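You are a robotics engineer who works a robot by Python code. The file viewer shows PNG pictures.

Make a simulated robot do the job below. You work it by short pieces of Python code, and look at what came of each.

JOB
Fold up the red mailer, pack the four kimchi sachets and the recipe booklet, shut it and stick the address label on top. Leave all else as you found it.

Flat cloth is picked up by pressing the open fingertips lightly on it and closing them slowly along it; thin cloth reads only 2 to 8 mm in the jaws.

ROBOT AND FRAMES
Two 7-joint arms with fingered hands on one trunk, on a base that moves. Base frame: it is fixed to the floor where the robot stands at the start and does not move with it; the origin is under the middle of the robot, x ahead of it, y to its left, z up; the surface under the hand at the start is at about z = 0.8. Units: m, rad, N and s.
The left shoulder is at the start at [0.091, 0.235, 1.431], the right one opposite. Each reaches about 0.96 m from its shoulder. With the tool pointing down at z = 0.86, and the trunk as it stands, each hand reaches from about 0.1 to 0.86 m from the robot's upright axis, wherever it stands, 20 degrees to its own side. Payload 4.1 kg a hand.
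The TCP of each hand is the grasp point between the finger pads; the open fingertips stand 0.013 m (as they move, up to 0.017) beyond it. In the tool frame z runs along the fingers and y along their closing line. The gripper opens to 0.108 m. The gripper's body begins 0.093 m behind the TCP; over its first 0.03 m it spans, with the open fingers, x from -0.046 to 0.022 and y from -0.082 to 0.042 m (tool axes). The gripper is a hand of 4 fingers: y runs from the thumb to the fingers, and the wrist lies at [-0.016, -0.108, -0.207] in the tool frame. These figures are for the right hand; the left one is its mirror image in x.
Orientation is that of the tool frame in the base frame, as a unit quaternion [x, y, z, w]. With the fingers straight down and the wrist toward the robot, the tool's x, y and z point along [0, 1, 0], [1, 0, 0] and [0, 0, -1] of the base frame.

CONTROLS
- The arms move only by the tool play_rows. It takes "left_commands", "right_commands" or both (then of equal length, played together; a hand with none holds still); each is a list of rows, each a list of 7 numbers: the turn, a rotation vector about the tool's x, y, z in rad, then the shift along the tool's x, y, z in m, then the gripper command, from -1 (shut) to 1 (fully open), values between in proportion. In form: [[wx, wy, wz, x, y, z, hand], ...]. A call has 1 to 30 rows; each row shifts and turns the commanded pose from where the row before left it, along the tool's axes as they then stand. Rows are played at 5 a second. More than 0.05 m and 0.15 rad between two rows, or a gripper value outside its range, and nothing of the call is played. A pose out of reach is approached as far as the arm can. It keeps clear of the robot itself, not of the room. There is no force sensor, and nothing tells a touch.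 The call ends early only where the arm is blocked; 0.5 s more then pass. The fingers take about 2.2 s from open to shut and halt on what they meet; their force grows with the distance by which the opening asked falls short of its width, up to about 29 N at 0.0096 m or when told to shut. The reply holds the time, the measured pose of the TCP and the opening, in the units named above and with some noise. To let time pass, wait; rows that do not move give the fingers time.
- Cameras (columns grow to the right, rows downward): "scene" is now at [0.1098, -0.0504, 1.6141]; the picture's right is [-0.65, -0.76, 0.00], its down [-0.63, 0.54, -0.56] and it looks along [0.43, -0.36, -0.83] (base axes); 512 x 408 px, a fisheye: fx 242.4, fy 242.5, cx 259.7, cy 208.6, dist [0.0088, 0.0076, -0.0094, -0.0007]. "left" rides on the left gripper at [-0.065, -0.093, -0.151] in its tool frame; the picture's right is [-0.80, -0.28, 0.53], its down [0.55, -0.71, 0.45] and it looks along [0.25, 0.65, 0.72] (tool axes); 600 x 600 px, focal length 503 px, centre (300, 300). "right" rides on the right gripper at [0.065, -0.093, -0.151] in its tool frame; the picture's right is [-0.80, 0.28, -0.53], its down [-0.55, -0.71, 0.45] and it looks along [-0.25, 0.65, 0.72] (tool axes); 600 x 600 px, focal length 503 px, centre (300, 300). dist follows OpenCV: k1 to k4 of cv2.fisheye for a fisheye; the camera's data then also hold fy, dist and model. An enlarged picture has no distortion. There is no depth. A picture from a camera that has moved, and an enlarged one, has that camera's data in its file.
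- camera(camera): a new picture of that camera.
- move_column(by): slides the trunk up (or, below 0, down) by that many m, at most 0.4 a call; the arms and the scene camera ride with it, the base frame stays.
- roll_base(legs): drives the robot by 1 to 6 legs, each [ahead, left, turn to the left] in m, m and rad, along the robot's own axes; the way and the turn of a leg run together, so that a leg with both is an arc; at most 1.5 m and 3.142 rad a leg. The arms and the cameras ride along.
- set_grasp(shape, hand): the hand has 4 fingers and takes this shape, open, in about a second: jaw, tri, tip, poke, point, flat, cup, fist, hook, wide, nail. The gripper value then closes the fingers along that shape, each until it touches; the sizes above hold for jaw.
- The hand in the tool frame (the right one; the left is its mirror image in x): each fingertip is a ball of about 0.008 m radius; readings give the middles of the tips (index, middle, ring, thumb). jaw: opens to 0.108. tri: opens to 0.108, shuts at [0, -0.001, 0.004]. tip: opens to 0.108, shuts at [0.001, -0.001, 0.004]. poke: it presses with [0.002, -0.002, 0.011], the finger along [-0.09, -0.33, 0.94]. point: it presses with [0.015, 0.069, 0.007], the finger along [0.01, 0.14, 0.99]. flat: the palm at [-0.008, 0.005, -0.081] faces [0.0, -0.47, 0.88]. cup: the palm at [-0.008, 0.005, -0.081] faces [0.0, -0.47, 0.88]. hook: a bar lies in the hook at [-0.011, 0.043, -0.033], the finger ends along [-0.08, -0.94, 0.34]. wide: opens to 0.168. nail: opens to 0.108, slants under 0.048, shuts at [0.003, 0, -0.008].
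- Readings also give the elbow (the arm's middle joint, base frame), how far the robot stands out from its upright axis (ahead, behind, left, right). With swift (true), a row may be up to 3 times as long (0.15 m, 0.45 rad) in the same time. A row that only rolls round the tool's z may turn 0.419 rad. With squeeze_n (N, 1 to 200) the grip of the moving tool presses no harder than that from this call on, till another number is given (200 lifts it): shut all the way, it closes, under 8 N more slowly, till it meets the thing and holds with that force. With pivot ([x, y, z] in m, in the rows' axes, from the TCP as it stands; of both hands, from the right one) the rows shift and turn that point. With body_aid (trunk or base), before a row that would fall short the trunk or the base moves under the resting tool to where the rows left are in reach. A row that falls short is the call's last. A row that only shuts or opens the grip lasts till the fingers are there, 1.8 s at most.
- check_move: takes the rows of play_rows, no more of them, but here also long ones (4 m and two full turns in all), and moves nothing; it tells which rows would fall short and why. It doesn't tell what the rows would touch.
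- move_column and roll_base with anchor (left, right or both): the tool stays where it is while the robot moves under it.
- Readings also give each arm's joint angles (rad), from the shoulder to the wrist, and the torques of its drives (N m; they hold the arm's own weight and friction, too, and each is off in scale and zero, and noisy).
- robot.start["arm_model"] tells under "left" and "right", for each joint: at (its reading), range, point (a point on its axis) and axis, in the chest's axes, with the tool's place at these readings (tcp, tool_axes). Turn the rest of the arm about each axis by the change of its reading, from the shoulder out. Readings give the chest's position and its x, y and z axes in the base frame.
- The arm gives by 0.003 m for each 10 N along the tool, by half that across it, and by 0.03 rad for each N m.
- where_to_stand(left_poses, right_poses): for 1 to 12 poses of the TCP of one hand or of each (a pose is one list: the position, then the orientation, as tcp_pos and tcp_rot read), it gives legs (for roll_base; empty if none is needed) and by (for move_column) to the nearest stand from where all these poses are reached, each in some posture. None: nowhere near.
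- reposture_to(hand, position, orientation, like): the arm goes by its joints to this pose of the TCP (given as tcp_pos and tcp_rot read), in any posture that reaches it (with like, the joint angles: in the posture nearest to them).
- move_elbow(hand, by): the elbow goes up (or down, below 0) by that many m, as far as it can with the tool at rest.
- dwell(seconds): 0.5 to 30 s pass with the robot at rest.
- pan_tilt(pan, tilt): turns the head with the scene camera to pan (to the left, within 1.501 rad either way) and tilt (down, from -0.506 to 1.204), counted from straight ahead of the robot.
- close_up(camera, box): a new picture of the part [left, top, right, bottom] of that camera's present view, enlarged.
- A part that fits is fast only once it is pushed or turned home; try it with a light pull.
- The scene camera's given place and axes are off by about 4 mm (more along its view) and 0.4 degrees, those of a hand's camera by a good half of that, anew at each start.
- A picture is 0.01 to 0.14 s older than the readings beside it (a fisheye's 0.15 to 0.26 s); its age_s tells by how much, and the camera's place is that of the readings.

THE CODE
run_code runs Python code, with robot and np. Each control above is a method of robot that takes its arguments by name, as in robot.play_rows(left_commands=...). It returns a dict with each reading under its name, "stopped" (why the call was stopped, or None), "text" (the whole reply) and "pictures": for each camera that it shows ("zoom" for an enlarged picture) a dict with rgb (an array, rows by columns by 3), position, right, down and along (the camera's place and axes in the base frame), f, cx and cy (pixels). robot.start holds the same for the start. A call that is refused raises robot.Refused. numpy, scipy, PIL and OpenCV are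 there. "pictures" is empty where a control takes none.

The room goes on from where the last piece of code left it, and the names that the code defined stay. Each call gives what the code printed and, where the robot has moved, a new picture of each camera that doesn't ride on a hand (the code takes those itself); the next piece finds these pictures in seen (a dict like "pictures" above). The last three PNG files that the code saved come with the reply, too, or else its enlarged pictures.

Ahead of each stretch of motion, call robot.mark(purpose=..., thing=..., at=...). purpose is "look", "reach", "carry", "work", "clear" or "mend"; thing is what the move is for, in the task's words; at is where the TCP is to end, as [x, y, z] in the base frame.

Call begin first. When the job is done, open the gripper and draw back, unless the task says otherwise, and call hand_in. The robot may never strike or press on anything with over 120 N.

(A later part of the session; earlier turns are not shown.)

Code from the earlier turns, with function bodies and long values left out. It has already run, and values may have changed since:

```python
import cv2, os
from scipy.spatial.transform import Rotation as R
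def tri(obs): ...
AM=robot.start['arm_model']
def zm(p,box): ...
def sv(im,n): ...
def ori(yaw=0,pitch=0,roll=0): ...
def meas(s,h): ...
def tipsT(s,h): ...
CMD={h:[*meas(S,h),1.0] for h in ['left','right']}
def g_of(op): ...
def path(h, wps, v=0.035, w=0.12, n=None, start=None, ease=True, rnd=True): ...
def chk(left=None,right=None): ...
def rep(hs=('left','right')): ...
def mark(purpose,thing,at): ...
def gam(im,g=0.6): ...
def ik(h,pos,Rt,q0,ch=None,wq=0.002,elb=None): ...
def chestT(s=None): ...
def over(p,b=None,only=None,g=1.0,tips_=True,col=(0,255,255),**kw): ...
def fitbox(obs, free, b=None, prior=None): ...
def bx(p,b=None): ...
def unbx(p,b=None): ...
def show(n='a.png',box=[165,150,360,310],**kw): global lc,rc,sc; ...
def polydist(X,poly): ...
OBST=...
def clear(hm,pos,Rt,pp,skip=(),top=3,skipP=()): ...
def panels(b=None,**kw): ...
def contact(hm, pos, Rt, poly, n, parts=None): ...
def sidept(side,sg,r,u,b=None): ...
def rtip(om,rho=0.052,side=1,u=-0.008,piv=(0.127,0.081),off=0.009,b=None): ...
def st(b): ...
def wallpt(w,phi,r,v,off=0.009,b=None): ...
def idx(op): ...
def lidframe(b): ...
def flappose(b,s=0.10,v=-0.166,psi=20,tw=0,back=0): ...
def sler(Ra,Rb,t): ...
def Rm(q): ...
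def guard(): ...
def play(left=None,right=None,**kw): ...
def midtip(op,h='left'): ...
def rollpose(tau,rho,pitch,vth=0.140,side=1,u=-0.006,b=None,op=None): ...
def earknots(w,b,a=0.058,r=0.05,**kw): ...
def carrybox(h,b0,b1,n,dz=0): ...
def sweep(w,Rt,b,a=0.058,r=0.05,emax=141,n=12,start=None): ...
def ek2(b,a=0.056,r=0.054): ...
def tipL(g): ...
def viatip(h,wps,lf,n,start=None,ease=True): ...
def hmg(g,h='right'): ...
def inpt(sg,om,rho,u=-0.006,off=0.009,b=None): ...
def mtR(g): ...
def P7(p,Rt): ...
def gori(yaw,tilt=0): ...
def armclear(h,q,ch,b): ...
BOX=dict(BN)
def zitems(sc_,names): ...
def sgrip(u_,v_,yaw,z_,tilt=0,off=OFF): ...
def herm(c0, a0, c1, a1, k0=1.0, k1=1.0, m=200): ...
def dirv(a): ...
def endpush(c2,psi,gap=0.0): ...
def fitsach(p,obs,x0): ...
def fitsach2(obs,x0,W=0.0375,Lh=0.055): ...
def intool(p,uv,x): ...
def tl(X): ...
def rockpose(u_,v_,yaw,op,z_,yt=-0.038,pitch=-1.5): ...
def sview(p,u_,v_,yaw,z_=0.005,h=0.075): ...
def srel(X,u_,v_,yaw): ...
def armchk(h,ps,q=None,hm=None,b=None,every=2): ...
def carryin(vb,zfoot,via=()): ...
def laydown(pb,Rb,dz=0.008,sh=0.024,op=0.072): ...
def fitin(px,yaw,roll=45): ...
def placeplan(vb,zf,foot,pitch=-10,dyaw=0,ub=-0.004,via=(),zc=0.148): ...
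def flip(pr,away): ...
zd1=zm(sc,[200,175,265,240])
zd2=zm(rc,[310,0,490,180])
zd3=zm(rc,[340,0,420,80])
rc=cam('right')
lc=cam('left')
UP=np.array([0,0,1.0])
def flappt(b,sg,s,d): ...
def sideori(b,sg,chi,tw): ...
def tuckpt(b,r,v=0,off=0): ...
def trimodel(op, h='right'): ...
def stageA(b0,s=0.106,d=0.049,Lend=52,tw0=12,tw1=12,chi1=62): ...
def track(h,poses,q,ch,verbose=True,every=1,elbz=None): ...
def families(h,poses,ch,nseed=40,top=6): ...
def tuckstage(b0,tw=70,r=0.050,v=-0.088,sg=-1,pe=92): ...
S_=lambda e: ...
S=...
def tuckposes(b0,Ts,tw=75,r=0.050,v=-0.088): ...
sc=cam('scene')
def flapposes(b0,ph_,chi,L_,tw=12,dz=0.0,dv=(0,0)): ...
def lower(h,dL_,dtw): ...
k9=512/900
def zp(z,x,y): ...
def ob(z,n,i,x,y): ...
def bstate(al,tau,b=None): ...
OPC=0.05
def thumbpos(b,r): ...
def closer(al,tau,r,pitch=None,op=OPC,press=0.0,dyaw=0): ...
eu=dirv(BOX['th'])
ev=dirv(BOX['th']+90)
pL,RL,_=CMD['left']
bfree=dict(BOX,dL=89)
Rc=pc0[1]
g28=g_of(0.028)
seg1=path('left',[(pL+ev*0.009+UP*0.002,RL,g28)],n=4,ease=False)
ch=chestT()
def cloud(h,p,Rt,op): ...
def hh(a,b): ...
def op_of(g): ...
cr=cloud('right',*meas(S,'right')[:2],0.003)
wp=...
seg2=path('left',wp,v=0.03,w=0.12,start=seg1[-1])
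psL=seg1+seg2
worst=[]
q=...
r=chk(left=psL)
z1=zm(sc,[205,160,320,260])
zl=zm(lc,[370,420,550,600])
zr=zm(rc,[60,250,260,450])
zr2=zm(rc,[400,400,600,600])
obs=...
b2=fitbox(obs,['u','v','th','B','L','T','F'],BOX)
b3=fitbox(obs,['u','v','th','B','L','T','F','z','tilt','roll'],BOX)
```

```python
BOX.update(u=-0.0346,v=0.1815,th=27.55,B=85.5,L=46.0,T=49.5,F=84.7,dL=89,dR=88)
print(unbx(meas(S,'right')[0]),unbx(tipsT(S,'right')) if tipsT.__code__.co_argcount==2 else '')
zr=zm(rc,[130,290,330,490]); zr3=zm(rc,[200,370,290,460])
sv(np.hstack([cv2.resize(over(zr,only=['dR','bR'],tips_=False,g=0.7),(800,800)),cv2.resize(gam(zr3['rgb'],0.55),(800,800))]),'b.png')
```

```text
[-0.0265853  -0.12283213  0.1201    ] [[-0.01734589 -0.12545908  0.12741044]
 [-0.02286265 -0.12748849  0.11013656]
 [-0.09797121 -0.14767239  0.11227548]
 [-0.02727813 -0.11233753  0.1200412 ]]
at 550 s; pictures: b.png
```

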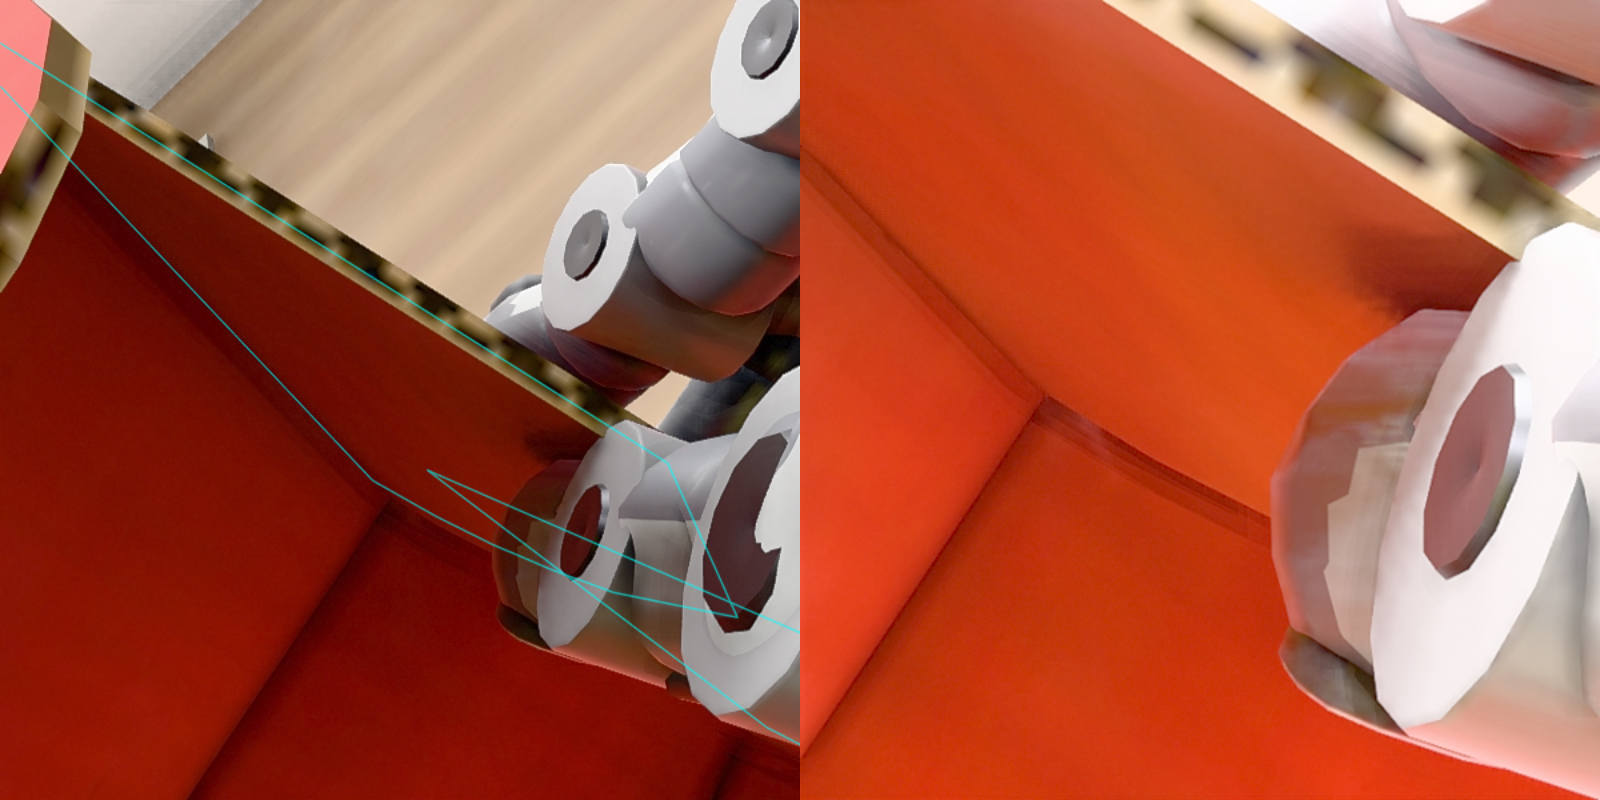

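```python
eu=dirv(BOX['th']); ev=dirv(BOX['th']+90)
pR,RR,_=CMD['right']; hmr=trimodel(0.0,'right'); N_,P_,R_=hmr
qR=np.array(S['right_joint angles']); ch=chestT(); lo_,hi_=np.array(AM['right']['range']).T
def backstop(Rt,b=None,zt=0.058,v=0.02,gap=0.002):
    b=b or BOX; Bp=panels(b)['B']; nb=np.cross(Bp[1]-Bp[0],Bp[3]-Bp[0]); nb/=np.linalg.norm(nb); nb*=np.sign(nb@dirv(b['th']))
    p=bx([0.14,v,zt],b)
    for _ in range(8):
        X=p+P_@Rt.T; d=polydist(X,Bp)-R_-0.0015; i=d.argmin(); p=p-dirv(b['th'])*(d[i]-gap)
    return p,N_[i],unbx(X[i],b)
res=[]
for dy in range(-30,121,15):
    for pt in range(-45,31,15):
        for rl in range(-30,46,15):
            Rt=ori(BOX['th']+dy,pt,rl); p,nm,xc=backstop(Rt)
            if nm[1]!='2' or xc[2]>0.072: continue
            c=clear(hmr,p,Rt,{k:v for k,v in panels(BOX).items() if k!='B'},skip=('t2','i2','m2'),top=1)[0]
            if c[0]<12: continue
            q,e,el=ik('right',p,Rt,qR,ch)
            res.append((round(np.degrees(R.from_matrix(RR.T@Rt).magnitude())),dy,pt,rl,str(nm),xc.round(3),c,round(e,3),q.round(2),unbx(p+Rt@[-0.016,-0.108,-0.207]).round(2)))
res.sort(key=lambda r:r[0])
for r in res[:25]: print(r)
```

```text
(179, 75, -45, 15, 'i2', array([0.097, 0.026, 0.052]), (13.7, 'i1', 'L'), np.float64(0.003), array([ 1.36, -0.12, -1.5 ,  0.39,  1.71, -1.49, -0.63]), array([0.2 , 0.07, 0.27]))
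at 550 s; pictures: none, as the robot has not moved
```

```python
res=[]
for dy in range(-30,121,15):
    for pt in range(-45,31,10):
        for rl in range(-30,46,15):
            Rt=ori(BOX['th']+dy,pt,rl); p,nm,xc=backstop(Rt,zt=0.06)
            if nm not in('t2','i2','m2','t1','i1') or xc[2]>0.088: continue
            X=p+P_@Rt.T; k_=X[:,2]>0.105
            c=clear((N_[k_],P_[k_],R_[k_]),p,Rt,panels(BOX),top=1)[0]
            if c[0]<8: continue
            q,e,el=ik('right',p,Rt,qR,ch)
            res.append((round(np.degrees(R.from_matrix(RR.T@Rt).magnitude())),dy,pt,rl,str(nm),xc.round(3),c,round(float(e),3),q.round(2),unbx(p+Rt@[-0.016,-0.108,-0.207]).round(2)))
res.sort(key=lambda r:r[0])
for r in res[:40]: print(r)
```

```text
(73, -30, -25, 30, 't1', array([0.1  , 0.013, 0.085]), (9.7, 't1', 'L'), 0.011, array([ 1.84,  0.16, -2.57,  1.55,  2.86,  0.26,  1.02]), array([ 0.05, -0.09,  0.25]))
(75, -30, -35, 45, 't1', array([0.1  , 0.   , 0.085]), (11.6, 't0', 'L'), 0.0, array([ 1.52,  0.51, -2.11,  1.49,  2.86,  0.13,  0.49]), array([ 0.06, -0.15,  0.21]))
(77, -30, -15, 15, 't1', array([0.1  , 0.022, 0.085]), (10.4, 't1', 'L'), 0.0, array([ 0.47, -0.29,  0.08,  1.55,  2.86,  1.52, -2.54]), array([ 0.04, -0.02,  0.28]))
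(78, -15, -15, 30, 't1', array([0.099, 0.009, 0.087]), (9.0, 't0', 'L'), 0.01, array([ 1.83,  0.16, -2.57,  1.56,  2.86,  0.36,  0.79]), array([ 0.04, -0.09,  0.25]))
(80, -15, -25, 45, 't1', array([ 0.101, -0.001,  0.084]), (12.3, 't0', 'L'), 0.0, array([ 1.51,  0.52, -2.09,  1.49,  2.76,  0.12,  0.38]), array([ 0.07, -0.15,  0.21]))
(81, -30, -35, 30, 't1', array([0.101, 0.012, 0.081]), (13.3, 't1', 'L'), 0.0, array([ 1.76,  0.28, -2.42,  1.47,  2.86,  0.04,  0.85]), array([ 0.08, -0.11,  0.25]))
(82, -30, -25, 15, 't1', array([0.101, 0.02 , 0.082]), (12.1, 't1', 'L'), 0.0, array([ 0.55, -0.36,  0.29,  1.48,  2.86,  1.6 , -2.69]), array([ 0.07, -0.04,  0.28]))
(84, -30, -45, 45, 't1', array([0.101, 0.   , 0.082]), (15.7, 't0', 'L'), 0.0, array([ 1.39,  0.57, -1.92,  1.41,  2.56, -0.15,  0.63]), array([ 0.09, -0.16,  0.21]))
(84, -30, -5, 0, 't1', array([0.101, 0.03 , 0.083]), (10.4, 't0', 'L'), 0.0, array([ 0.62, -0.07, -0.35,  1.44,  2.86,  1.69, -2.21]), array([0.04, 0.05, 0.28]))
(85, -15, -25, 30, 't1', array([0.1  , 0.008, 0.085]), (11.4, 't1', 'L'), 0.0, array([ 1.77,  0.27, -2.43,  1.48,  2.86,  0.1 ,  0.65]), array([ 0.07, -0.1 ,  0.25]))
(85, 0, -15, 45, 't1', array([ 0.1  , -0.008,  0.086]), (12.0, 't0', 'L'), 0.0, array([ 1.46,  0.56, -2.02,  1.49,  2.61,  0.1 ,  0.28]), array([ 0.07, -0.15,  0.21]))
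(86, -15, -15, 15, 't1', array([0.1  , 0.017, 0.085]), (10.7, 't1', 'L'), 0.04, array([ 1.86,  0.12, -2.57,  1.44,  2.86,  0.03,  0.77]), array([ 0.05, -0.04,  0.28]))
(88, -30, -45, 30, 't1', array([0.101, 0.009, 0.082]), (16.8, 't1', 'L'), 0.0, array([ 1.61,  0.42, -2.19,  1.38,  2.61, -0.24,  0.88]), array([ 0.11, -0.12,  0.24]))
(88, -30, -35, 15, 't1', array([0.101, 0.017, 0.084]), (15.6, 't1', 'L'), 0.0, array([ 1.85,  0.12, -2.54,  1.39,  2.76, -0.2 ,  1.14]), array([ 0.1 , -0.06,  0.28]))
(88, -30, -15, 0, 't1', array([0.101, 0.027, 0.081]), (13.6, 't1', 'L'), 0.0, array([ 0.63, -0.15, -0.15,  1.39,  2.86,  1.73, -2.36]), array([0.07, 0.03, 0.29]))
(88, -15, -35, 45, 't1', array([ 0.101, -0.   ,  0.081]), (17.5, 't0', 'L'), 0.0, array([ 1.39,  0.57, -1.91,  1.4 ,  2.48, -0.18,  0.53]), array([ 0.1 , -0.16,  0.21]))
(90, 0, -15, 30, 't1', array([0.101, 0.005, 0.082]), (10.9, 't0', 'L'), 0.0, array([ 1.75,  0.31, -2.39,  1.5 ,  2.86,  0.17,  0.37]), array([ 0.07, -0.11,  0.25]))
(90, 15, -5, 45, 't1', array([ 0.1  , -0.015,  0.087]), (10.7, 't0', 'L'), 0.0, array([ 1.34,  0.61, -1.87,  1.48,  2.4 ,  0.03,  0.19]), array([ 0.08, -0.16,  0.2 ]))
(91, 0, -5, 15, 't1', array([0.099, 0.011, 0.087]), (8.2, 't0', 'L'), 0.037, array([ 1.85,  0.14, -2.57,  1.51,  2.86,  0.27,  0.49]), array([ 0.04, -0.05,  0.26]))
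(92, -30, -25, 0, 't1', array([0.101, 0.025, 0.084]), (15.3, 't1', 'L'), 0.0, array([ 0.68, -0.21,  0.04,  1.3 ,  2.86,  1.78, -2.47]), array([0.1 , 0.01, 0.29]))
(92, -15, -25, 15, 't1', array([0.101, 0.016, 0.082]), (12.7, 't1', 'L'), 0.011, array([ 1.87,  0.11, -2.57,  1.44,  2.5 , -0.1 ,  1.16]), array([ 0.09, -0.05,  0.28]))
(93, -15, -35, 30, 't1', array([0.101, 0.008, 0.081]), (15.8, 't1', 'L'), 0.0, array([ 1.65,  0.39, -2.24,  1.4 ,  2.58, -0.18,  0.74]), array([ 0.11, -0.11,  0.25]))
(93, 0, -25, 45, 't1', array([ 0.101, -0.006,  0.084]), (17.7, 't0', 'L'), 0.0, array([ 1.35,  0.58, -1.84,  1.4 ,  2.39, -0.22,  0.39]), array([ 0.1 , -0.16,  0.21]))
(95, -30, -45, 15, 't2', array([0.101, 0.016, 0.082]), (18.5, 't1', 'L'), 0.0, array([ 1.69,  0.29, -2.28,  1.3 ,  2.52, -0.46,  1.13]), array([ 0.13, -0.08,  0.27]))
(95, -30, 5, -15, 't1', array([0.099, 0.042, 0.087]), (12.1, 't0', 'L'), 0.0, array([ 0.81, -0.02, -0.65,  1.26,  2.86,  1.82, -2.08]), array([0.03, 0.11, 0.25]))
(95, 15, -5, 30, 't1', array([ 0.101, -0.001,  0.084]), (14.8, 't0', 'L'), 0.0, array([ 1.67,  0.4 , -2.27,  1.52,  2.77,  0.21,  0.12]), array([ 0.07, -0.12,  0.24]))
(96, -15, -15, 0, 't1', array([0.101, 0.022, 0.081]), (12.7, 't1', 'L'), 0.0, array([ 0.6 , -0.2 , -0.05,  1.41,  2.86,  1.65, -2.69]), array([0.07, 0.02, 0.29]))
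(96, 15, 5, 15, 't1', array([0.1  , 0.003, 0.087]), (9.3, 't0', 'L'), 0.019, array([ 1.83,  0.15, -2.57,  1.58,  2.86,  0.52,  0.24]), array([ 0.03, -0.08,  0.25]))
(96, 30, 5, 45, 't1', array([ 0.1  , -0.023,  0.086]), (16.3, 't0', 'L'), 0.0, array([ 1.14,  0.65, -1.56,  1.44,  2.24, -0.17, -0.01]), array([ 0.09, -0.17,  0.19]))
(97, -30, -35, 0, 't2', array([0.101, 0.023, 0.082]), (19.0, 't1', 'L'), 0.0, array([ 0.75, -0.24,  0.22,  1.18,  2.86,  1.83, -2.55]), array([ 0.13, -0.01,  0.29]))
(97, -30, -5, -15, 't1', array([0.101, 0.035, 0.083]), (11.8, 't0', 'L'), 0.0, array([ 0.79, -0.08, -0.46,  1.22,  2.86,  1.84, -2.19]), array([0.06, 0.1 , 0.27]))
(97, -15, -45, 45, 't1', array([0.101, 0.001, 0.078]), (22.5, 't0', 'L'), 0.0, array([ 1.26,  0.55, -1.66,  1.23,  2.41, -0.54,  0.45]), array([ 0.13, -0.16,  0.21]))
(97, 0, -25, 30, 't1', array([0.101, 0.006, 0.08 ]), (13.5, 't1', 'L'), 0.0, array([ 1.66,  0.38, -2.26,  1.42,  2.56, -0.1 ,  0.55]), array([ 0.1 , -0.11,  0.25]))
(97, 0, -15, 15, 't1', array([0.1  , 0.011, 0.085]), (11.4, 't1', 'L'), 0.017, array([ 1.87,  0.11, -2.57,  1.45,  2.86,  0.06,  0.55]), array([ 0.07, -0.05,  0.28]))
(99, -15, -35, 15, 't1', array([0.101, 0.014, 0.084]), (16.6, 't1', 'L'), 0.0, array([ 1.78,  0.21, -2.41,  1.34,  2.54, -0.32,  0.98]), array([ 0.12, -0.06,  0.28]))
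(99, 15, -15, 45, 't1', array([ 0.101, -0.008,  0.082]), (17.0, 't0', 'L'), 0.0, array([ 1.27,  0.6 , -1.7 ,  1.38,  2.32, -0.3 ,  0.2 ]), array([ 0.11, -0.16,  0.21]))
(100, -30, -15, -15, 't1', array([0.101, 0.032, 0.081]), (15.2, 't1', 'L'), 0.0, array([ 0.81, -0.13, -0.28,  1.14,  2.86,  1.87, -2.29]), array([0.09, 0.08, 0.28]))
(100, -15, 5, -15, 't1', array([0.099, 0.035, 0.087]), (9.5, 't0', 'L'), 0.0, array([ 0.72,  0.02, -0.61,  1.4 ,  2.86,  1.67, -2.33]), array([0.02, 0.09, 0.25]))
(101, -15, -45, 30, 't1', array([0.101, 0.006, 0.082]), (19.6, 't1', 'L'), 0.0, array([ 1.47,  0.46, -1.95,  1.25,  2.39, -0.54,  0.71]), array([ 0.14, -0.12,  0.24]))
(101, -15, -25, 0, 't1', array([0.101, 0.021, 0.084]), (14.9, 't1', 'L'), 0.0, array([ 0.68, -0.24,  0.1 ,  1.29,  2.86,  1.73, -2.76]), array([0.1 , 0.01, 0.29]))
at 550 s; pictures: none, as the robot has not moved
```

```python
Rb=ori(BOX['th']+25,-10,35); pb,nm,xc=backstop(Rb,zt=0.056,v=0.035,gap=0.0); print(unbx(pb),nm,xc)
mR=meas(S,'right')[0]
s1=path('right',[(mR-ev*0.001+UP*0.001,RR,g28)],n=4,ease=False)
wpr=[(mR-ev*0.010-eu*0.026+UP*0.002,RR,g28),(mR-ev*0.036-eu*0.045+UP*0.006,RR,g28),(bx([-0.055,-0.205,0.135]),sler(RR,Rb,0.1),g_of(0.02)),(bx([0.02,-0.225,0.135]),sler(RR,Rb,0.4),g_of(0.01)),
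     (bx([0.11,-0.19,0.115]),sler(RR,Rb,0.72),-1),(bx([0.165,-0.10,0.085]),sler(RR,Rb,0.93),-1),(pb+eu*0.035-ev*0.03+UP*0.008,Rb,-1),(pb+eu*0.018,Rb,-1)]
s2=path('right',wpr,v=0.032,w=0.12,start=s1[-1]); s3=path('right',[(pb,Rb,-1)],n=4,start=s2[-1])
psR=s1+s2+s3; q=qR.copy()
pcl=closer(48.5,57,0.047,33)[0]; cl=cloud('left',pcl[0],pcl[1],OPC)
for i,(p,Rt,g) in enumerate(psR):
    q,e,el=ik('right',p,Rt,q,ch)
    print(i,(unbx(p)*1000).round(0),q.round(2),'e%.3f'%e,clear(trimodel(op_of(g),'right'),p,Rt,panels(BOX),top=2),hh(cloud('right',p,Rt,op_of(g)),cl)[0],armclear('right',q,ch,BOX),el.round(2))
r=chk(right=psR)
```

```text
[0.11228964 0.035      0.056     ] t1 [0.09923734 0.0084267  0.08019246]
0 [ -27. -122.  119.] [ 0.44  0.72 -1.28  2.28  2.39  1.72 -0.18] e0.000 [(0.2, 't2', 'dR'), (17.6, 'r1', 'aR')] 55 (0.112, 'T') [-0.1  -0.35  0.22]
1 [ -27. -122.  120.] [ 0.44  0.72 -1.28  2.29  2.39  1.72 -0.18] e0.000 [(2.6, 't2', 'dR'), (18.7, 'r1', 'aR')] 54 (0.112, 'T') [-0.1  -0.35  0.22]
2 [ -27. -123.  120.] [ 0.45  0.72 -1.28  2.29  2.39  1.72 -0.18] e0.000 [(5.0, 't2', 'dR'), (19.7, 'r1', 'aR')] 54 (0.111, 'T') [-0.09 -0.35  0.22]
3 [ -27. -124.  121.] [ 0.45  0.73 -1.28  2.29  2.4   1.72 -0.18] e0.000 [(6.9, 't2', 'dR'), (20.8, 'r1', 'aR')] 54 (0.111, 'T') [-0.09 -0.35  0.23]
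4 [ -30. -125.  121.] [ 0.44  0.73 -1.28  2.3   2.39  1.72 -0.18] e0.000 [(6.1, 't2', 'dR'), (21.6, 'r1', 'aR')] 54 (0.114, 'T') [-0.1  -0.35  0.23]
5 [ -40. -128.  122.] [ 0.43  0.74 -1.3   2.32  2.37  1.73 -0.18] e0.000 [(4.3, 't2', 'dR'), (24.0, 'r1', 'sR')] 55 (0.124, 'T') [-0.1  -0.36  0.23]
6 [ -55. -136.  123.] [ 0.4   0.77 -1.31  2.36  2.34  1.75 -0.18] e0.000 [(7.8, 't2', 'dR'), (33.1, 'r1', 'sR')] 60 (0.14, 'T') [-0.1  -0.37  0.23]
7 [ -69. -156.  126.] [ 0.38  0.83 -1.33  2.4   2.32  1.74 -0.15] e0.000 [(23.1, 't2', 'dR'), (36.8, 't2', 'aR')] 74 (0.157, 'T') [-0.11 -0.39  0.24]
8 [ -63. -183.  131.] [ 0.42  0.97 -1.33  2.43  2.4   1.62 -0.11] e0.000 [(41.5, 't2', 'dR'), (52.9, 't2', 'aR')] 101 (0.164, 'T') [-0.09 -0.42  0.28]
9 [ -51. -206.  135.] [ 0.47  1.1  -1.34  2.43  2.47  1.46 -0.08] e0.000 [(62.7, 't2', 'dR'), (72.9, 't2', 'aR')] 130 (0.171, 'T') [-0.08 -0.45  0.33]
10 [ -35. -210.  135.] [ 0.54  1.17 -1.36  2.4   2.52  1.31 -0.08] e0.000 [(68.1, 't2', 'dR'), (77.4, 't2', 'aR')] 144 (0.169, 'T') [-0.07 -0.45  0.36]
11 [ -20. -214.  135.] [ 0.61  1.23 -1.38  2.36  2.57  1.15 -0.09] e0.000 [(74.6, 't2', 'dR'), (82.1, 't2', 'aR')] 161 (0.17, 'T') [-0.06 -0.46  0.39]
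12 [  -4. -219.  135.] [ 0.68  1.28 -1.4   2.31  2.61  0.98 -0.1 ] e0.000 [(81.0, 't2', 'dR'), (87.0, 't2', 'aR')] 179 (0.174, 'T') [-0.05 -0.46  0.41]
13 [  12. -223.  135.] [ 0.75  1.31 -1.43  2.25  2.65  0.82 -0.12] e0.000 [(87.4, 't2', 'dR'), (92.1, 't2', 'aR')] 197 (0.181, 'T') [-0.04 -0.46  0.43]
14 [  28. -222.  133.] [ 0.84  1.31 -1.46  2.17  2.68  0.66 -0.15] e0.000 [(88.3, 't2', 'dR'), (90.8, 't2', 'L')] 212 (0.184, 'T') [-0.03 -0.45  0.45]
15 [  46. -215.  129.] [ 0.93  1.29 -1.52  2.09  2.72  0.51 -0.2 ] e0.000 [(83.4, 't2', 'dR'), (84.0, 't2', 'L')] 224 (0.182, 'T') [-0.02 -0.43  0.46]
16 [  64. -208.  125.] [ 1.03  1.26 -1.58  1.99  2.75  0.38 -0.23] e0.000 [(78.3, 't2', 'L'), (78.3, 't2', 'dR')] 238 (0.183, 'T') [-0.   -0.41  0.47]
17 [  81. -201.  121.] [ 1.13  1.21 -1.66  1.89  2.76  0.24 -0.24] e0.000 [(70.9, 'i2', 'sR'), (71.4, 'i2', 'aR')] 244 (0.183, 'L') [ 0.01 -0.39  0.48]
18 [  99. -194.  117.] [ 1.21  1.15 -1.72  1.79  2.75  0.11 -0.23] e0.000 [(65.1, 't2', 'sR'), (65.6, 't2', 'aR')] 246 (0.183, 'L') [ 0.03 -0.36  0.49]
19 [ 116. -180.  112.] [ 1.27  1.07 -1.76  1.68  2.72 -0.01 -0.22] e0.000 [(55.7, 't2', 'sR'), (56.4, 't2', 'B')] 245 (0.178, 'L') [ 0.04 -0.33  0.49]
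20 [ 131. -155.  103.] [ 1.32  0.97 -1.8   1.57  2.69 -0.11 -0.2 ] e0.000 [(42.6, 't2', 'B'), (43.8, 't2', 'eBR')] 228 (0.165, 'L') [ 0.05 -0.29  0.49]
21 [ 147. -129.   95.] [ 1.34  0.87 -1.8   1.45  2.65 -0.23 -0.19] e0.000 [(42.9, 't2', 'B'), (44.1, 't2', 'eBR')] 213 (0.156, 'L') [ 0.05 -0.25  0.48]
22 [ 163. -104.   86.] [ 1.35  0.76 -1.78  1.31  2.61 -0.36 -0.19] e0.000 [(52.3, 't1', 'B'), (52.5, 't1', 'L')] 201 (0.15, 'L') [ 0.05 -0.21  0.47]
23 [161. -75.  80.] [ 1.37  0.69 -1.81  1.28  2.6  -0.37 -0.17] e0.000 [(49.8, 't1', 'B'), (49.8, 't1', 'L')] 177 (0.131, 'L') [ 0.05 -0.18  0.47]
24 [156. -45.  74.] [ 1.39  0.63 -1.84  1.26  2.59 -0.36 -0.15] e0.000 [(44.5, 't1', 'B'), (44.5, 't1', 'L')] 152 (0.112, 'L') [ 0.05 -0.16  0.47]
25 [151. -15.  68.] [ 1.41  0.57 -1.86  1.24  2.58 -0.35 -0.12] e0.000 [(39.5, 't1', 'B'), (39.5, 't1', 'L')] 129 (0.097, 'L') [ 0.05 -0.13  0.47]
26 [145.   8.  63.] [ 1.43  0.51 -1.88  1.23  2.58 -0.34 -0.1 ] e0.000 [(22.2, 'm0', 'disp'), (34.2, 't1', 'B')] 112 (0.087, 'L') [ 0.04 -0.11  0.46]
27 [137.  23.  59.] [ 1.44  0.49 -1.91  1.25  2.59 -0.3  -0.08] e0.000 [(12.3, 'm0', 'disp'), (25.4, 't1', 'B')] 97 (0.076, 'L') [ 0.04 -0.1   0.47]
28 [132.  32.  57.] [ 1.45  0.48 -1.93  1.26  2.6  -0.27 -0.07] e0.000 [(6.6, 'm0', 'disp'), (20.0, 't1', 'B')] 88 (0.07, 'L') [ 0.04 -0.1   0.47]
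29 [130.  35.  56.] [ 1.45  0.47 -1.93  1.27  2.6  -0.26 -0.06] e0.000 [(4.8, 'm0', 'disp'), (18.2, 't1', 'B')] 85 (0.068, 'L') [ 0.04 -0.09  0.47]
30 [127.  35.  56.] [ 1.46  0.47 -1.94  1.28  2.6  -0.25 -0.06] e0.000 [(6.4, 'm0', 'disp'), (14.6, 't1', 'B')] 81 (0.065, 'L') [ 0.04 -0.09  0.47]
31 [121.  35.  56.] [ 1.47  0.48 -1.96  1.31  2.61 -0.23 -0.06] e0.000 [(8.9, 'm0', 'disp'), (9.3, 't1', 'B')] 77 (0.061, 'L') [ 0.04 -0.09  0.47]
32 [116.  35.  56.] [ 1.47  0.48 -1.97  1.34  2.61 -0.21 -0.05] e0.000 [(4.1, 't1', 'B'), (4.1, 't1', 'L')] 72 (0.057, 'L') [ 0.04 -0.1   0.48]
33 [112.  35.  56.] [ 1.48  0.49 -1.98  1.35  2.62 -0.19 -0.05] e0.000 [(0.5, 't1', 'B'), (0.5, 't1', 'L')] 69 (0.054, 'L') [ 0.04 -0.1   0.48]
every row is in reach
right fingertips at the last pose, as now bent (base frame): [[0.657, -0.234, 0.859], [0.667, -0.247, 0.849], [0.705, -0.291, 0.901], [0.651, -0.251, 0.857]]
at 550 s; pictures: scene
```

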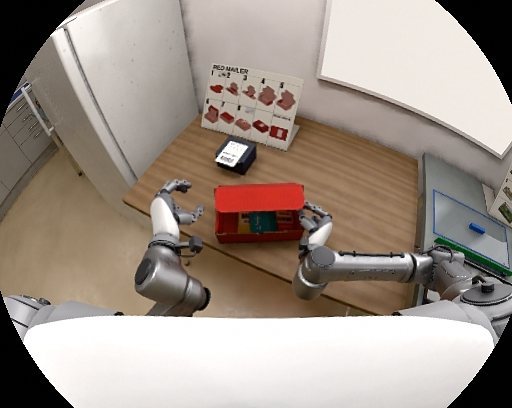

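```python
zd4=zm(sc,[208,130,264,186]); zd5=zm(lc,[380,340,570,530])
sv(np.hstack([cv2.resize(gam(z['rgb'],0.85),(900,900),interpolation=cv2.INTER_CUBIC) for z in (zd4,zd5)]),'a.png')
sv(np.hstack([cv2.resize(gam(z['rgb'],0.85),(900,900),interpolation=cv2.INTER_CUBIC) for z in (zd2,zd3)]),'b.png')
print([z['position'].round(3) for z in (zd1,zd2,zd3,zd4,zd5)],[z['rgb'].shape for z in (zd1,zd2,zd3,zd4,zd5)])
```

```text
[array([-0.18 ,  0.115,  0.697]), array([ 0.211, -0.184,  0.278]), array([ 0.211, -0.184,  0.278]), array([-0.4  ,  0.01 ,  0.695]), array([-0.287,  0.188,  0.327])] [(512, 512, 3), (600, 600, 3), (600, 600, 3), (512, 512, 3), (600, 600, 3)]
at 550 s; pictures: a.png, b.png
```

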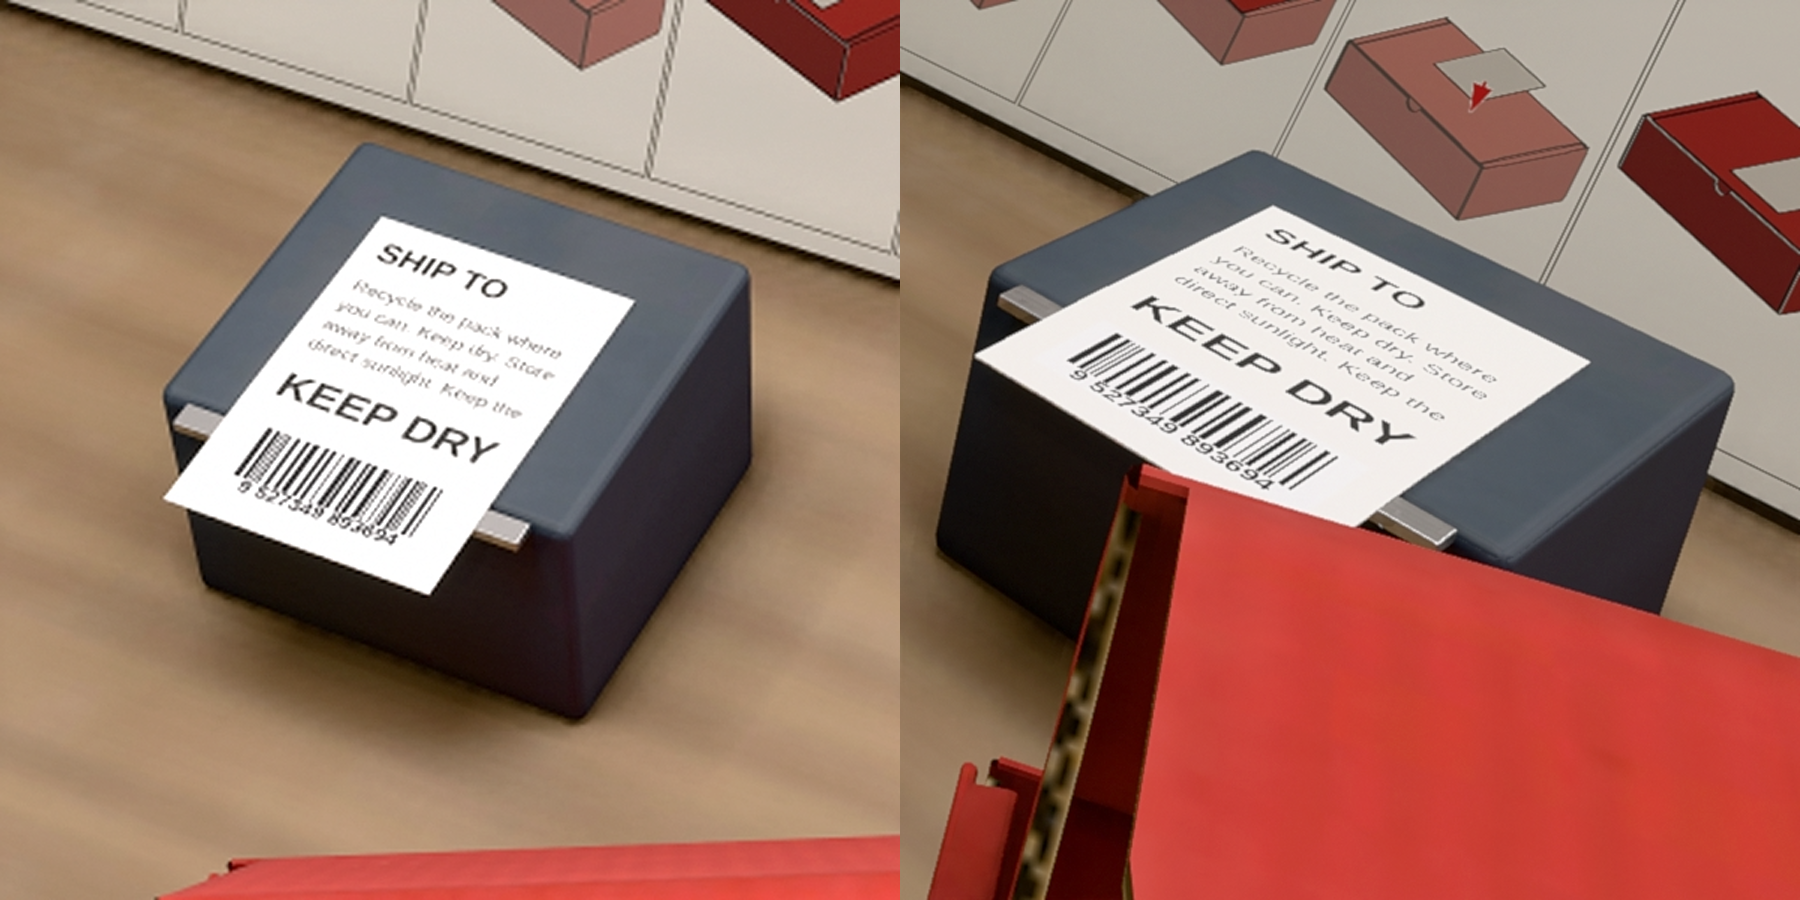

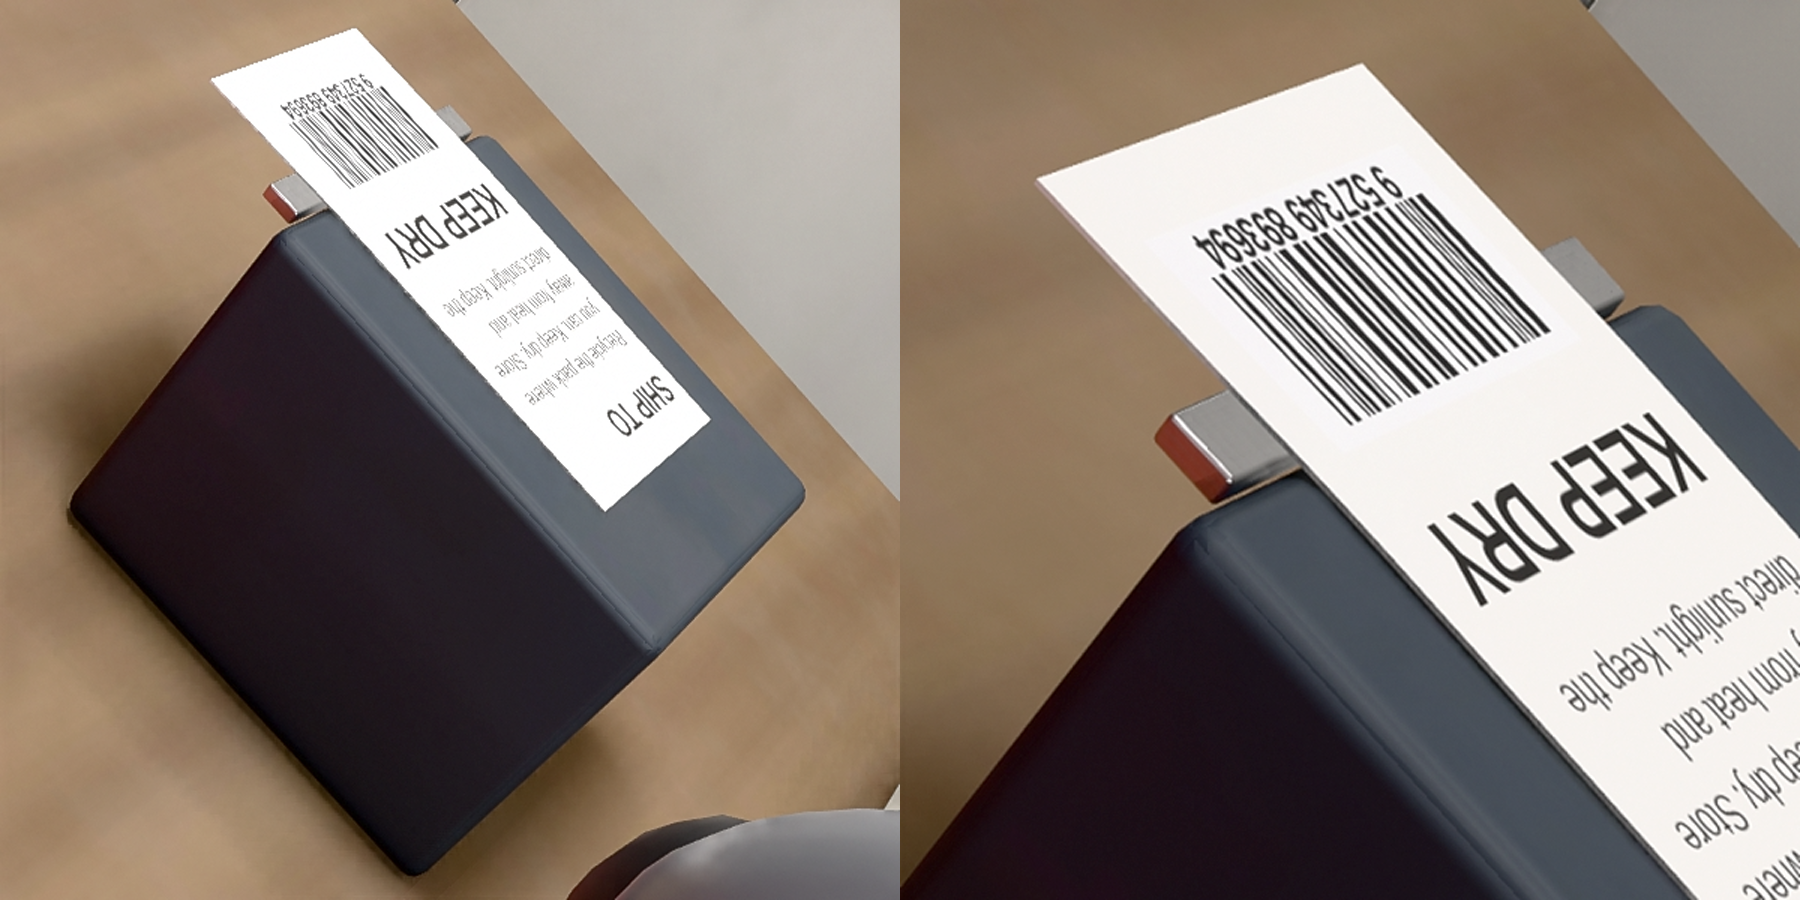

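```python
def P9(z,x,y): k=z['rgb'].shape[1]/900; return (z,x*k,y*k)
pts={'lab_fl':[P9(zd4,163,497),P9(zd5,75,356),P9(zd2,358,28)],'lab_fr':[P9(zd4,430,595),P9(zd2,211,77)],'lab_bl':[P9(zd4,380,217),P9(zd5,372,205),P9(zd2,710,420)],'lab_br':[P9(zd4,635,301),P9(zd5,690,362),P9(zd2,607,512)],
 'lip_fr':[P9(zd4,517,543),P9(zd5,541,543),P9(zd2,272,183)],'top_fr':[P9(zd4,574,533),P9(zd5,615,560),P9(zd2,288,232)],'top_br':[P9(zd4,748,270),P9(zd5,832,380),P9(zd2,657,648)],'top_bl':[P9(zd4,365,143),P9(zd5,355,150),P9(zd2,806,492)],
 'bot_fr':[P9(zd4,578,718),P9(zd2,70,510)],'bot_br':[P9(zd4,751,465),P9(zd2,413,877)],'bot_fl':[P9(zd4,203,583),P9(zd5,37,547)]}
LB={}
for k_,o_ in pts.items():
    X,res=tri(o_); LB[k_]=X; print(k_,(X*1000).round(1),np.round(res,4))
    if len(o_)==3: print('      2 views',(tri(o_[:2])[0]*1000).round(1))
```

```text
lab_fl [ 83.2 410.7  72.8] [0.0013 0.0015 0.0005]
      2 views [ 89.7 415.1  66.5]
lab_fr [ 82.6 333.1  74. ] [0.0004 0.0004]
lab_bl [197.6 410.6  72.9] [0.0012 0.0012 0.0004]
      2 views [203.5 413.8  68.5]
lab_br [197.6 334.   72.9] [0.0011 0.0014 0.0006]
      2 views [203.4 336.2  68.4]
lip_fr [107.1 321.9  72.9] [0.0011 0.0011 0.0003]
      2 views [111.7 324.   68.8]
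top_fr [116.9 311.6  72.2] [0.0012 0.0018 0.0011]
      2 views [123.2 314.1  66.1]
top_br [223.8 313.4  70.4] [0.0011 0.0015 0.0008]
      2 views [229.5 315.3  65.9]
top_bl [224.1 430.3  70.8] [0.0012 0.0014 0.0005]
      2 views [230.7 433.9  65.9]
bot_fr [117.2 313.8  -0.4] [0.001 0.001]
bot_br [223.7 312.5  -0.4] [0.0001 0.0001]
bot_fl [124.4 436.   -8.9] [0.0006 0.0006]
at 550 s; pictures: none, as the robot has not moved
```

```python
OBST['disp']=([0.116,0.311,0],[0.225,0.432,0.073]); OBST['label']=([0.083,0.322,0.069],[0.198,0.42,0.074])
VC=0.010
Rb=ori(BOX['th']+25,-10,35); pb,nm,xc=backstop(Rb,zt=0.060,v=0.022,gap=0.0); print(unbx(pb),nm,xc)
wpr=[(mR-ev*0.008-eu*0.026+UP*0.002,RR,g28),(mR-ev*0.036-eu*0.045+UP*0.006,RR,g28),(bx([-0.05,-0.195,0.135]),sler(RR,Rb,0.1),g_of(0.02)),(bx([0.02,-0.205,0.13]),sler(RR,Rb,0.4),g_of(0.01)),
     (bx([0.11,-0.175,0.112]),sler(RR,Rb,0.74),-1),(bx([0.15,-0.10,0.085]),sler(RR,Rb,0.95),-1),(pb+eu*0.022-ev*0.035+UP*0.005,Rb,-1),(pb+eu*0.012-ev*0.006,Rb,-1)]
s2=path('right',wpr,v=0.032,w=0.12,start=s1[-1]); s3=path('right',[(pb,Rb,-1)],n=3,start=s2[-1])
psR=s1+s2+s3; q=qR.copy()
al0=180-BOX['B']-BOX['L']
pc0=closer(al0,BOX['T'],0.047,33)[0]; pcl=closer(al0,BOX['T']+8,0.047,33)[0]; Rc=pc0[1]; cl=cloud('left',pcl[0],pcl[1],OPC)
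print(al0,unbx(pc0[0]),unbx(pcl[0]))
out=[]
for i,(p,Rt,g) in enumerate(psR):
    q,e,el=ik('right',p,Rt,q,ch)
    out.append((i,clear(trimodel(op_of(g),'right'),p,Rt,panels(BOX),top=2),hh(cloud('right',p,Rt,op_of(g)),cl)[0]))
for o_ in out[3:8]+out[-12:]: print(o_)
R1=CMD['left'][1]
wl=[(bx([-0.058,0.115,0.262]),sler(R1,Rc,0.65),pc0[2]),(pc0[0]+UP*0.030+ev*0.015,Rc,pc0[2]),(pc0[0]+UP*0.008,Rc,pc0[2])]
l1=path('left',wl,v=0.03,w=0.12); l2=path('left',[pcl],n=4,start=l1[-1]); psL=l1+l2
q=np.array(S['left_joint angles'])
for i,(p,Rt,g) in enumerate(psL):
    q,e,el=ik('left',p,Rt,q,ch); print(i,(unbx(p)*1000).round(0),round(q[3],2),round(e,3),clear(trimodel(op_of(g),'left'),p,Rt,panels(BOX),top=1),hh(cloud('left',p,Rt,op_of(g)),cr))
r=chk(left=psL)
```

```text
[0.1116254 0.022     0.06     ] t1 [ 0.0985731  -0.0045733   0.08419246]
48.5 [-0.0393535   0.00768519  0.22841656] [-0.04010234  0.00768519  0.22176889]
(3, [(6.9, 't2', 'dR'), (20.8, 'r1', 'aR')], 44)
(4, [(6.3, 't2', 'dR'), (21.5, 'r1', 'aR')], 43)
(5, [(5.3, 't2', 'dR'), (23.6, 'r1', 'sR')], 44)
(6, [(8.6, 't2', 'dR'), (33.7, 'm2', 'aR')], 48)
(7, [(24.8, 't2', 'dR'), (37.2, 't2', 'aR')], 61)
(20, [(32.8, 't2', 'B'), (34.2, 't2', 'eBR')], 200)
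(21, [(33.4, 't2', 'B'), (34.7, 't2', 'eBR')], 187)
(22, [(41.1, 't1', 'B'), (41.2, 't1', 'L')], 176)
(23, [(34.3, 't1', 'B'), (34.3, 't1', 'L')], 149)
(24, [(28.1, 't1', 'B'), (28.1, 't1', 'L')], 124)
(25, [(23.2, 't1', 'B'), (23.2, 't1', 'L')], 105)
(26, [(17.3, 't1', 'B'), (17.3, 't1', 'L')], 90)
(27, [(13.4, 't1', 'B'), (13.4, 't1', 'L')], 81)
(28, [(12.2, 't1', 'B'), (12.2, 't1', 'L')], 78)
(29, [(8.6, 't1', 'B'), (8.6, 't1', 'L')], 74)
(30, [(3.9, 't1', 'B'), (3.9, 't1', 'L')], 69)
(31, [(0.5, 't1', 'B'), (0.5, 't1', 'L')], 65)
0 [-64. 160. 232.] 2.45 0.0 [(29.0, 't2', 'T')] (197, 'cam', 'cam')
1 [-63. 152. 237.] 2.47 0.0 [(26.3, 't2', 'T')] (189, 'cam', 'cam')
2 [-62. 142. 244.] 2.49 0.0 [(25.0, 't2', 'T')] (179, 'cam', 'cam')
3 [-60. 132. 251.] 2.5 0.0 [(26.3, 't2', 'T')] (170, 'cam', 'cam')
4 [-59. 122. 257.] 2.5 0.0 [(30.0, 't2', 'T')] (161, 'cam', 'cam')
5 [-56. 107. 262.] 2.49 0.0 [(33.3, 't2', 'T')] (148, 'cam', 'cam')
6 [-51.  80. 261.] 2.43 0.0 [(32.2, 't2', 'T')] (124, 'cam', 'cam')
7 [-45.  53. 260.] 2.36 0.0 [(31.3, 't2', 'T')] (103, 'cam', 'cam')
8 [-40.  26. 259.] 2.29 0.0 [(30.6, 't2', 'T')] (85, 'cam', 'cam')
9 [-39.  12. 243.] 2.23 0.0 [(14.6, 't2', 'T')] (65, 'cam', 'cam')
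10 [-39.   8. 236.] 2.22 0.0 [(8.5, 't2', 'T')] (58, 'cam', 'cam')
11 [-40.   8. 234.] 2.21 0.0 [(5.6, 't2', 'T')] (55, 'cam', 'cam')
12 [-40.   8. 229.] 2.2 0.0 [(1.2, 't2', 'T')] (51, 'cam', 'cam')
13 [-40.   8. 225.] 2.2 0.0 [(-3.2, 't2', 'T')] (47, 'cam', 'cam')
14 [-40.   8. 222.] 2.19 0.0 [(-6.1, 't2', 'T')] (44, 'cam', 'cam')
every row is in reach
left fingertips at the last pose, as now bent (base frame): [[0.548, -0.31, 1.036], [0.543, -0.292, 1.037], [0.475, -0.29, 1.07], [0.495, -0.309, 1.005]]
at 550 s; pictures: scene
```

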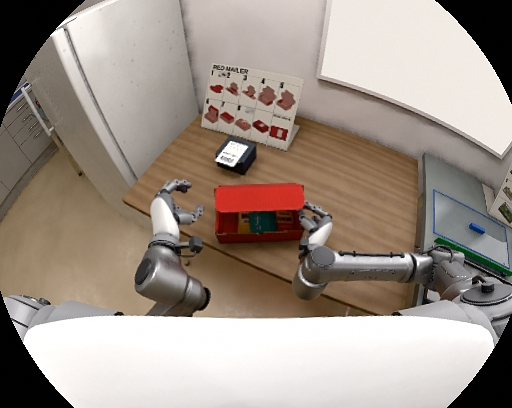

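```python
mark('reach','tuck of the red mailer lid',psL[-1][0])
play(left=psL)
show('a.png',box=[200,150,330,265],T=BOX['T']+8)
r=chk(right=psR)
```

```text
left tcp [-73.8 170.7 221.3] err [-0.   1.  -0.5] ang [27.5 32.8 -0.1] rerr 0.003 open 0.0493 tri
   tips [[-42.3, 175.3, 234.8], [-51.6, 192.2, 236.5], [-120.6, 177.4, 267.3], [-98.0, 161.2, 200.6]]
   q [0.279, 0.136, -1.114, 2.204, -0.841, -1.656, 0.974] elbow [-0.44  0.28  0.13]
   tau [10.22, -4.73, 3.62, 6.05, -1.29, 0.6, -0.05]
t 553.9 chest [-0.502 -0.034  0.492]
every row is in reach
right fingertips at the last pose, as now bent (base frame): [[0.658, -0.246, 0.863], [0.669, -0.26, 0.851], [0.707, -0.303, 0.904], [0.653, -0.264, 0.861]]
at 554 s; pictures: scene, a.png
```

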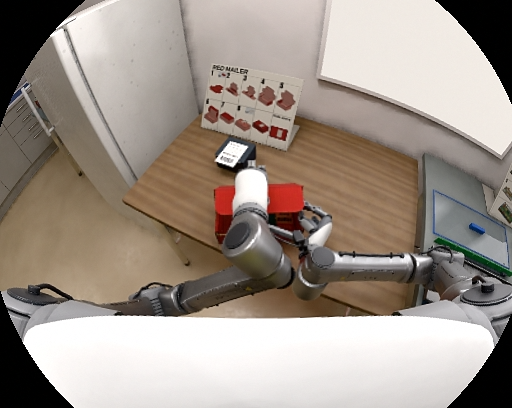

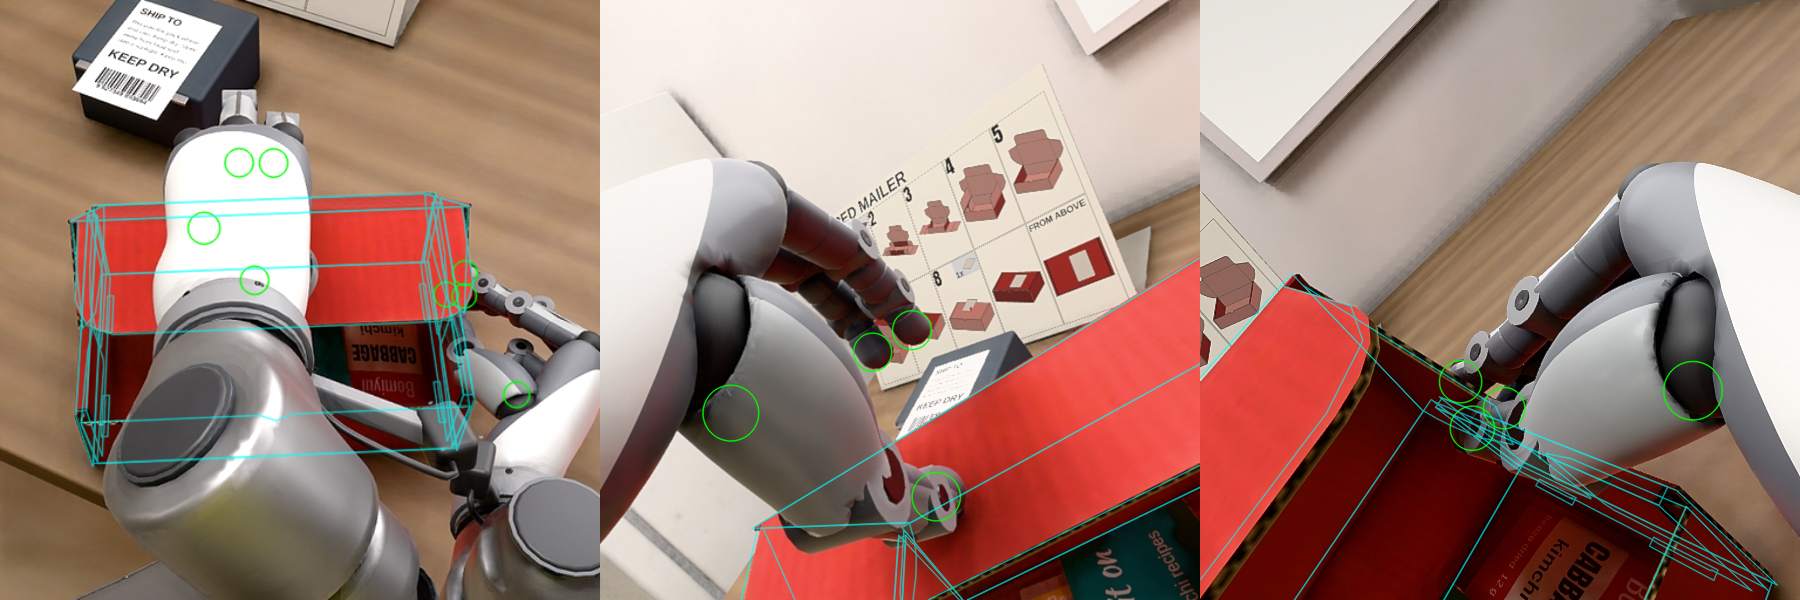

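```python
mark('reach','back wall of the red mailer',psR[-1][0])
play(right=psR)
show('a.png',box=[200,150,330,265],T=BOX['T']+8)
```

```text
right tcp [ 55.8 253.2  60.7] err [1.6 0.6 0.7] ang [ 52.3 -10.   34.9] rerr 0.005 open 0.0 tri
   tips [[50.4, 263.2, 61.2], [61.8, 251.7, 52.6], [109.7, 220.2, 103.4], [51.9, 251.8, 59.6]]
   q [1.473, 0.543, -1.97, 1.456, 2.354, -0.145, 0.182] elbow [ 0.05 -0.12  0.48]
   tau [23.78, 6.34, 7.23, -0.85, -0.46, 0.53, 0.01]
t 562.2 chest [-0.502 -0.035  0.49 ]
at 562 s; pictures: scene, a.png
```

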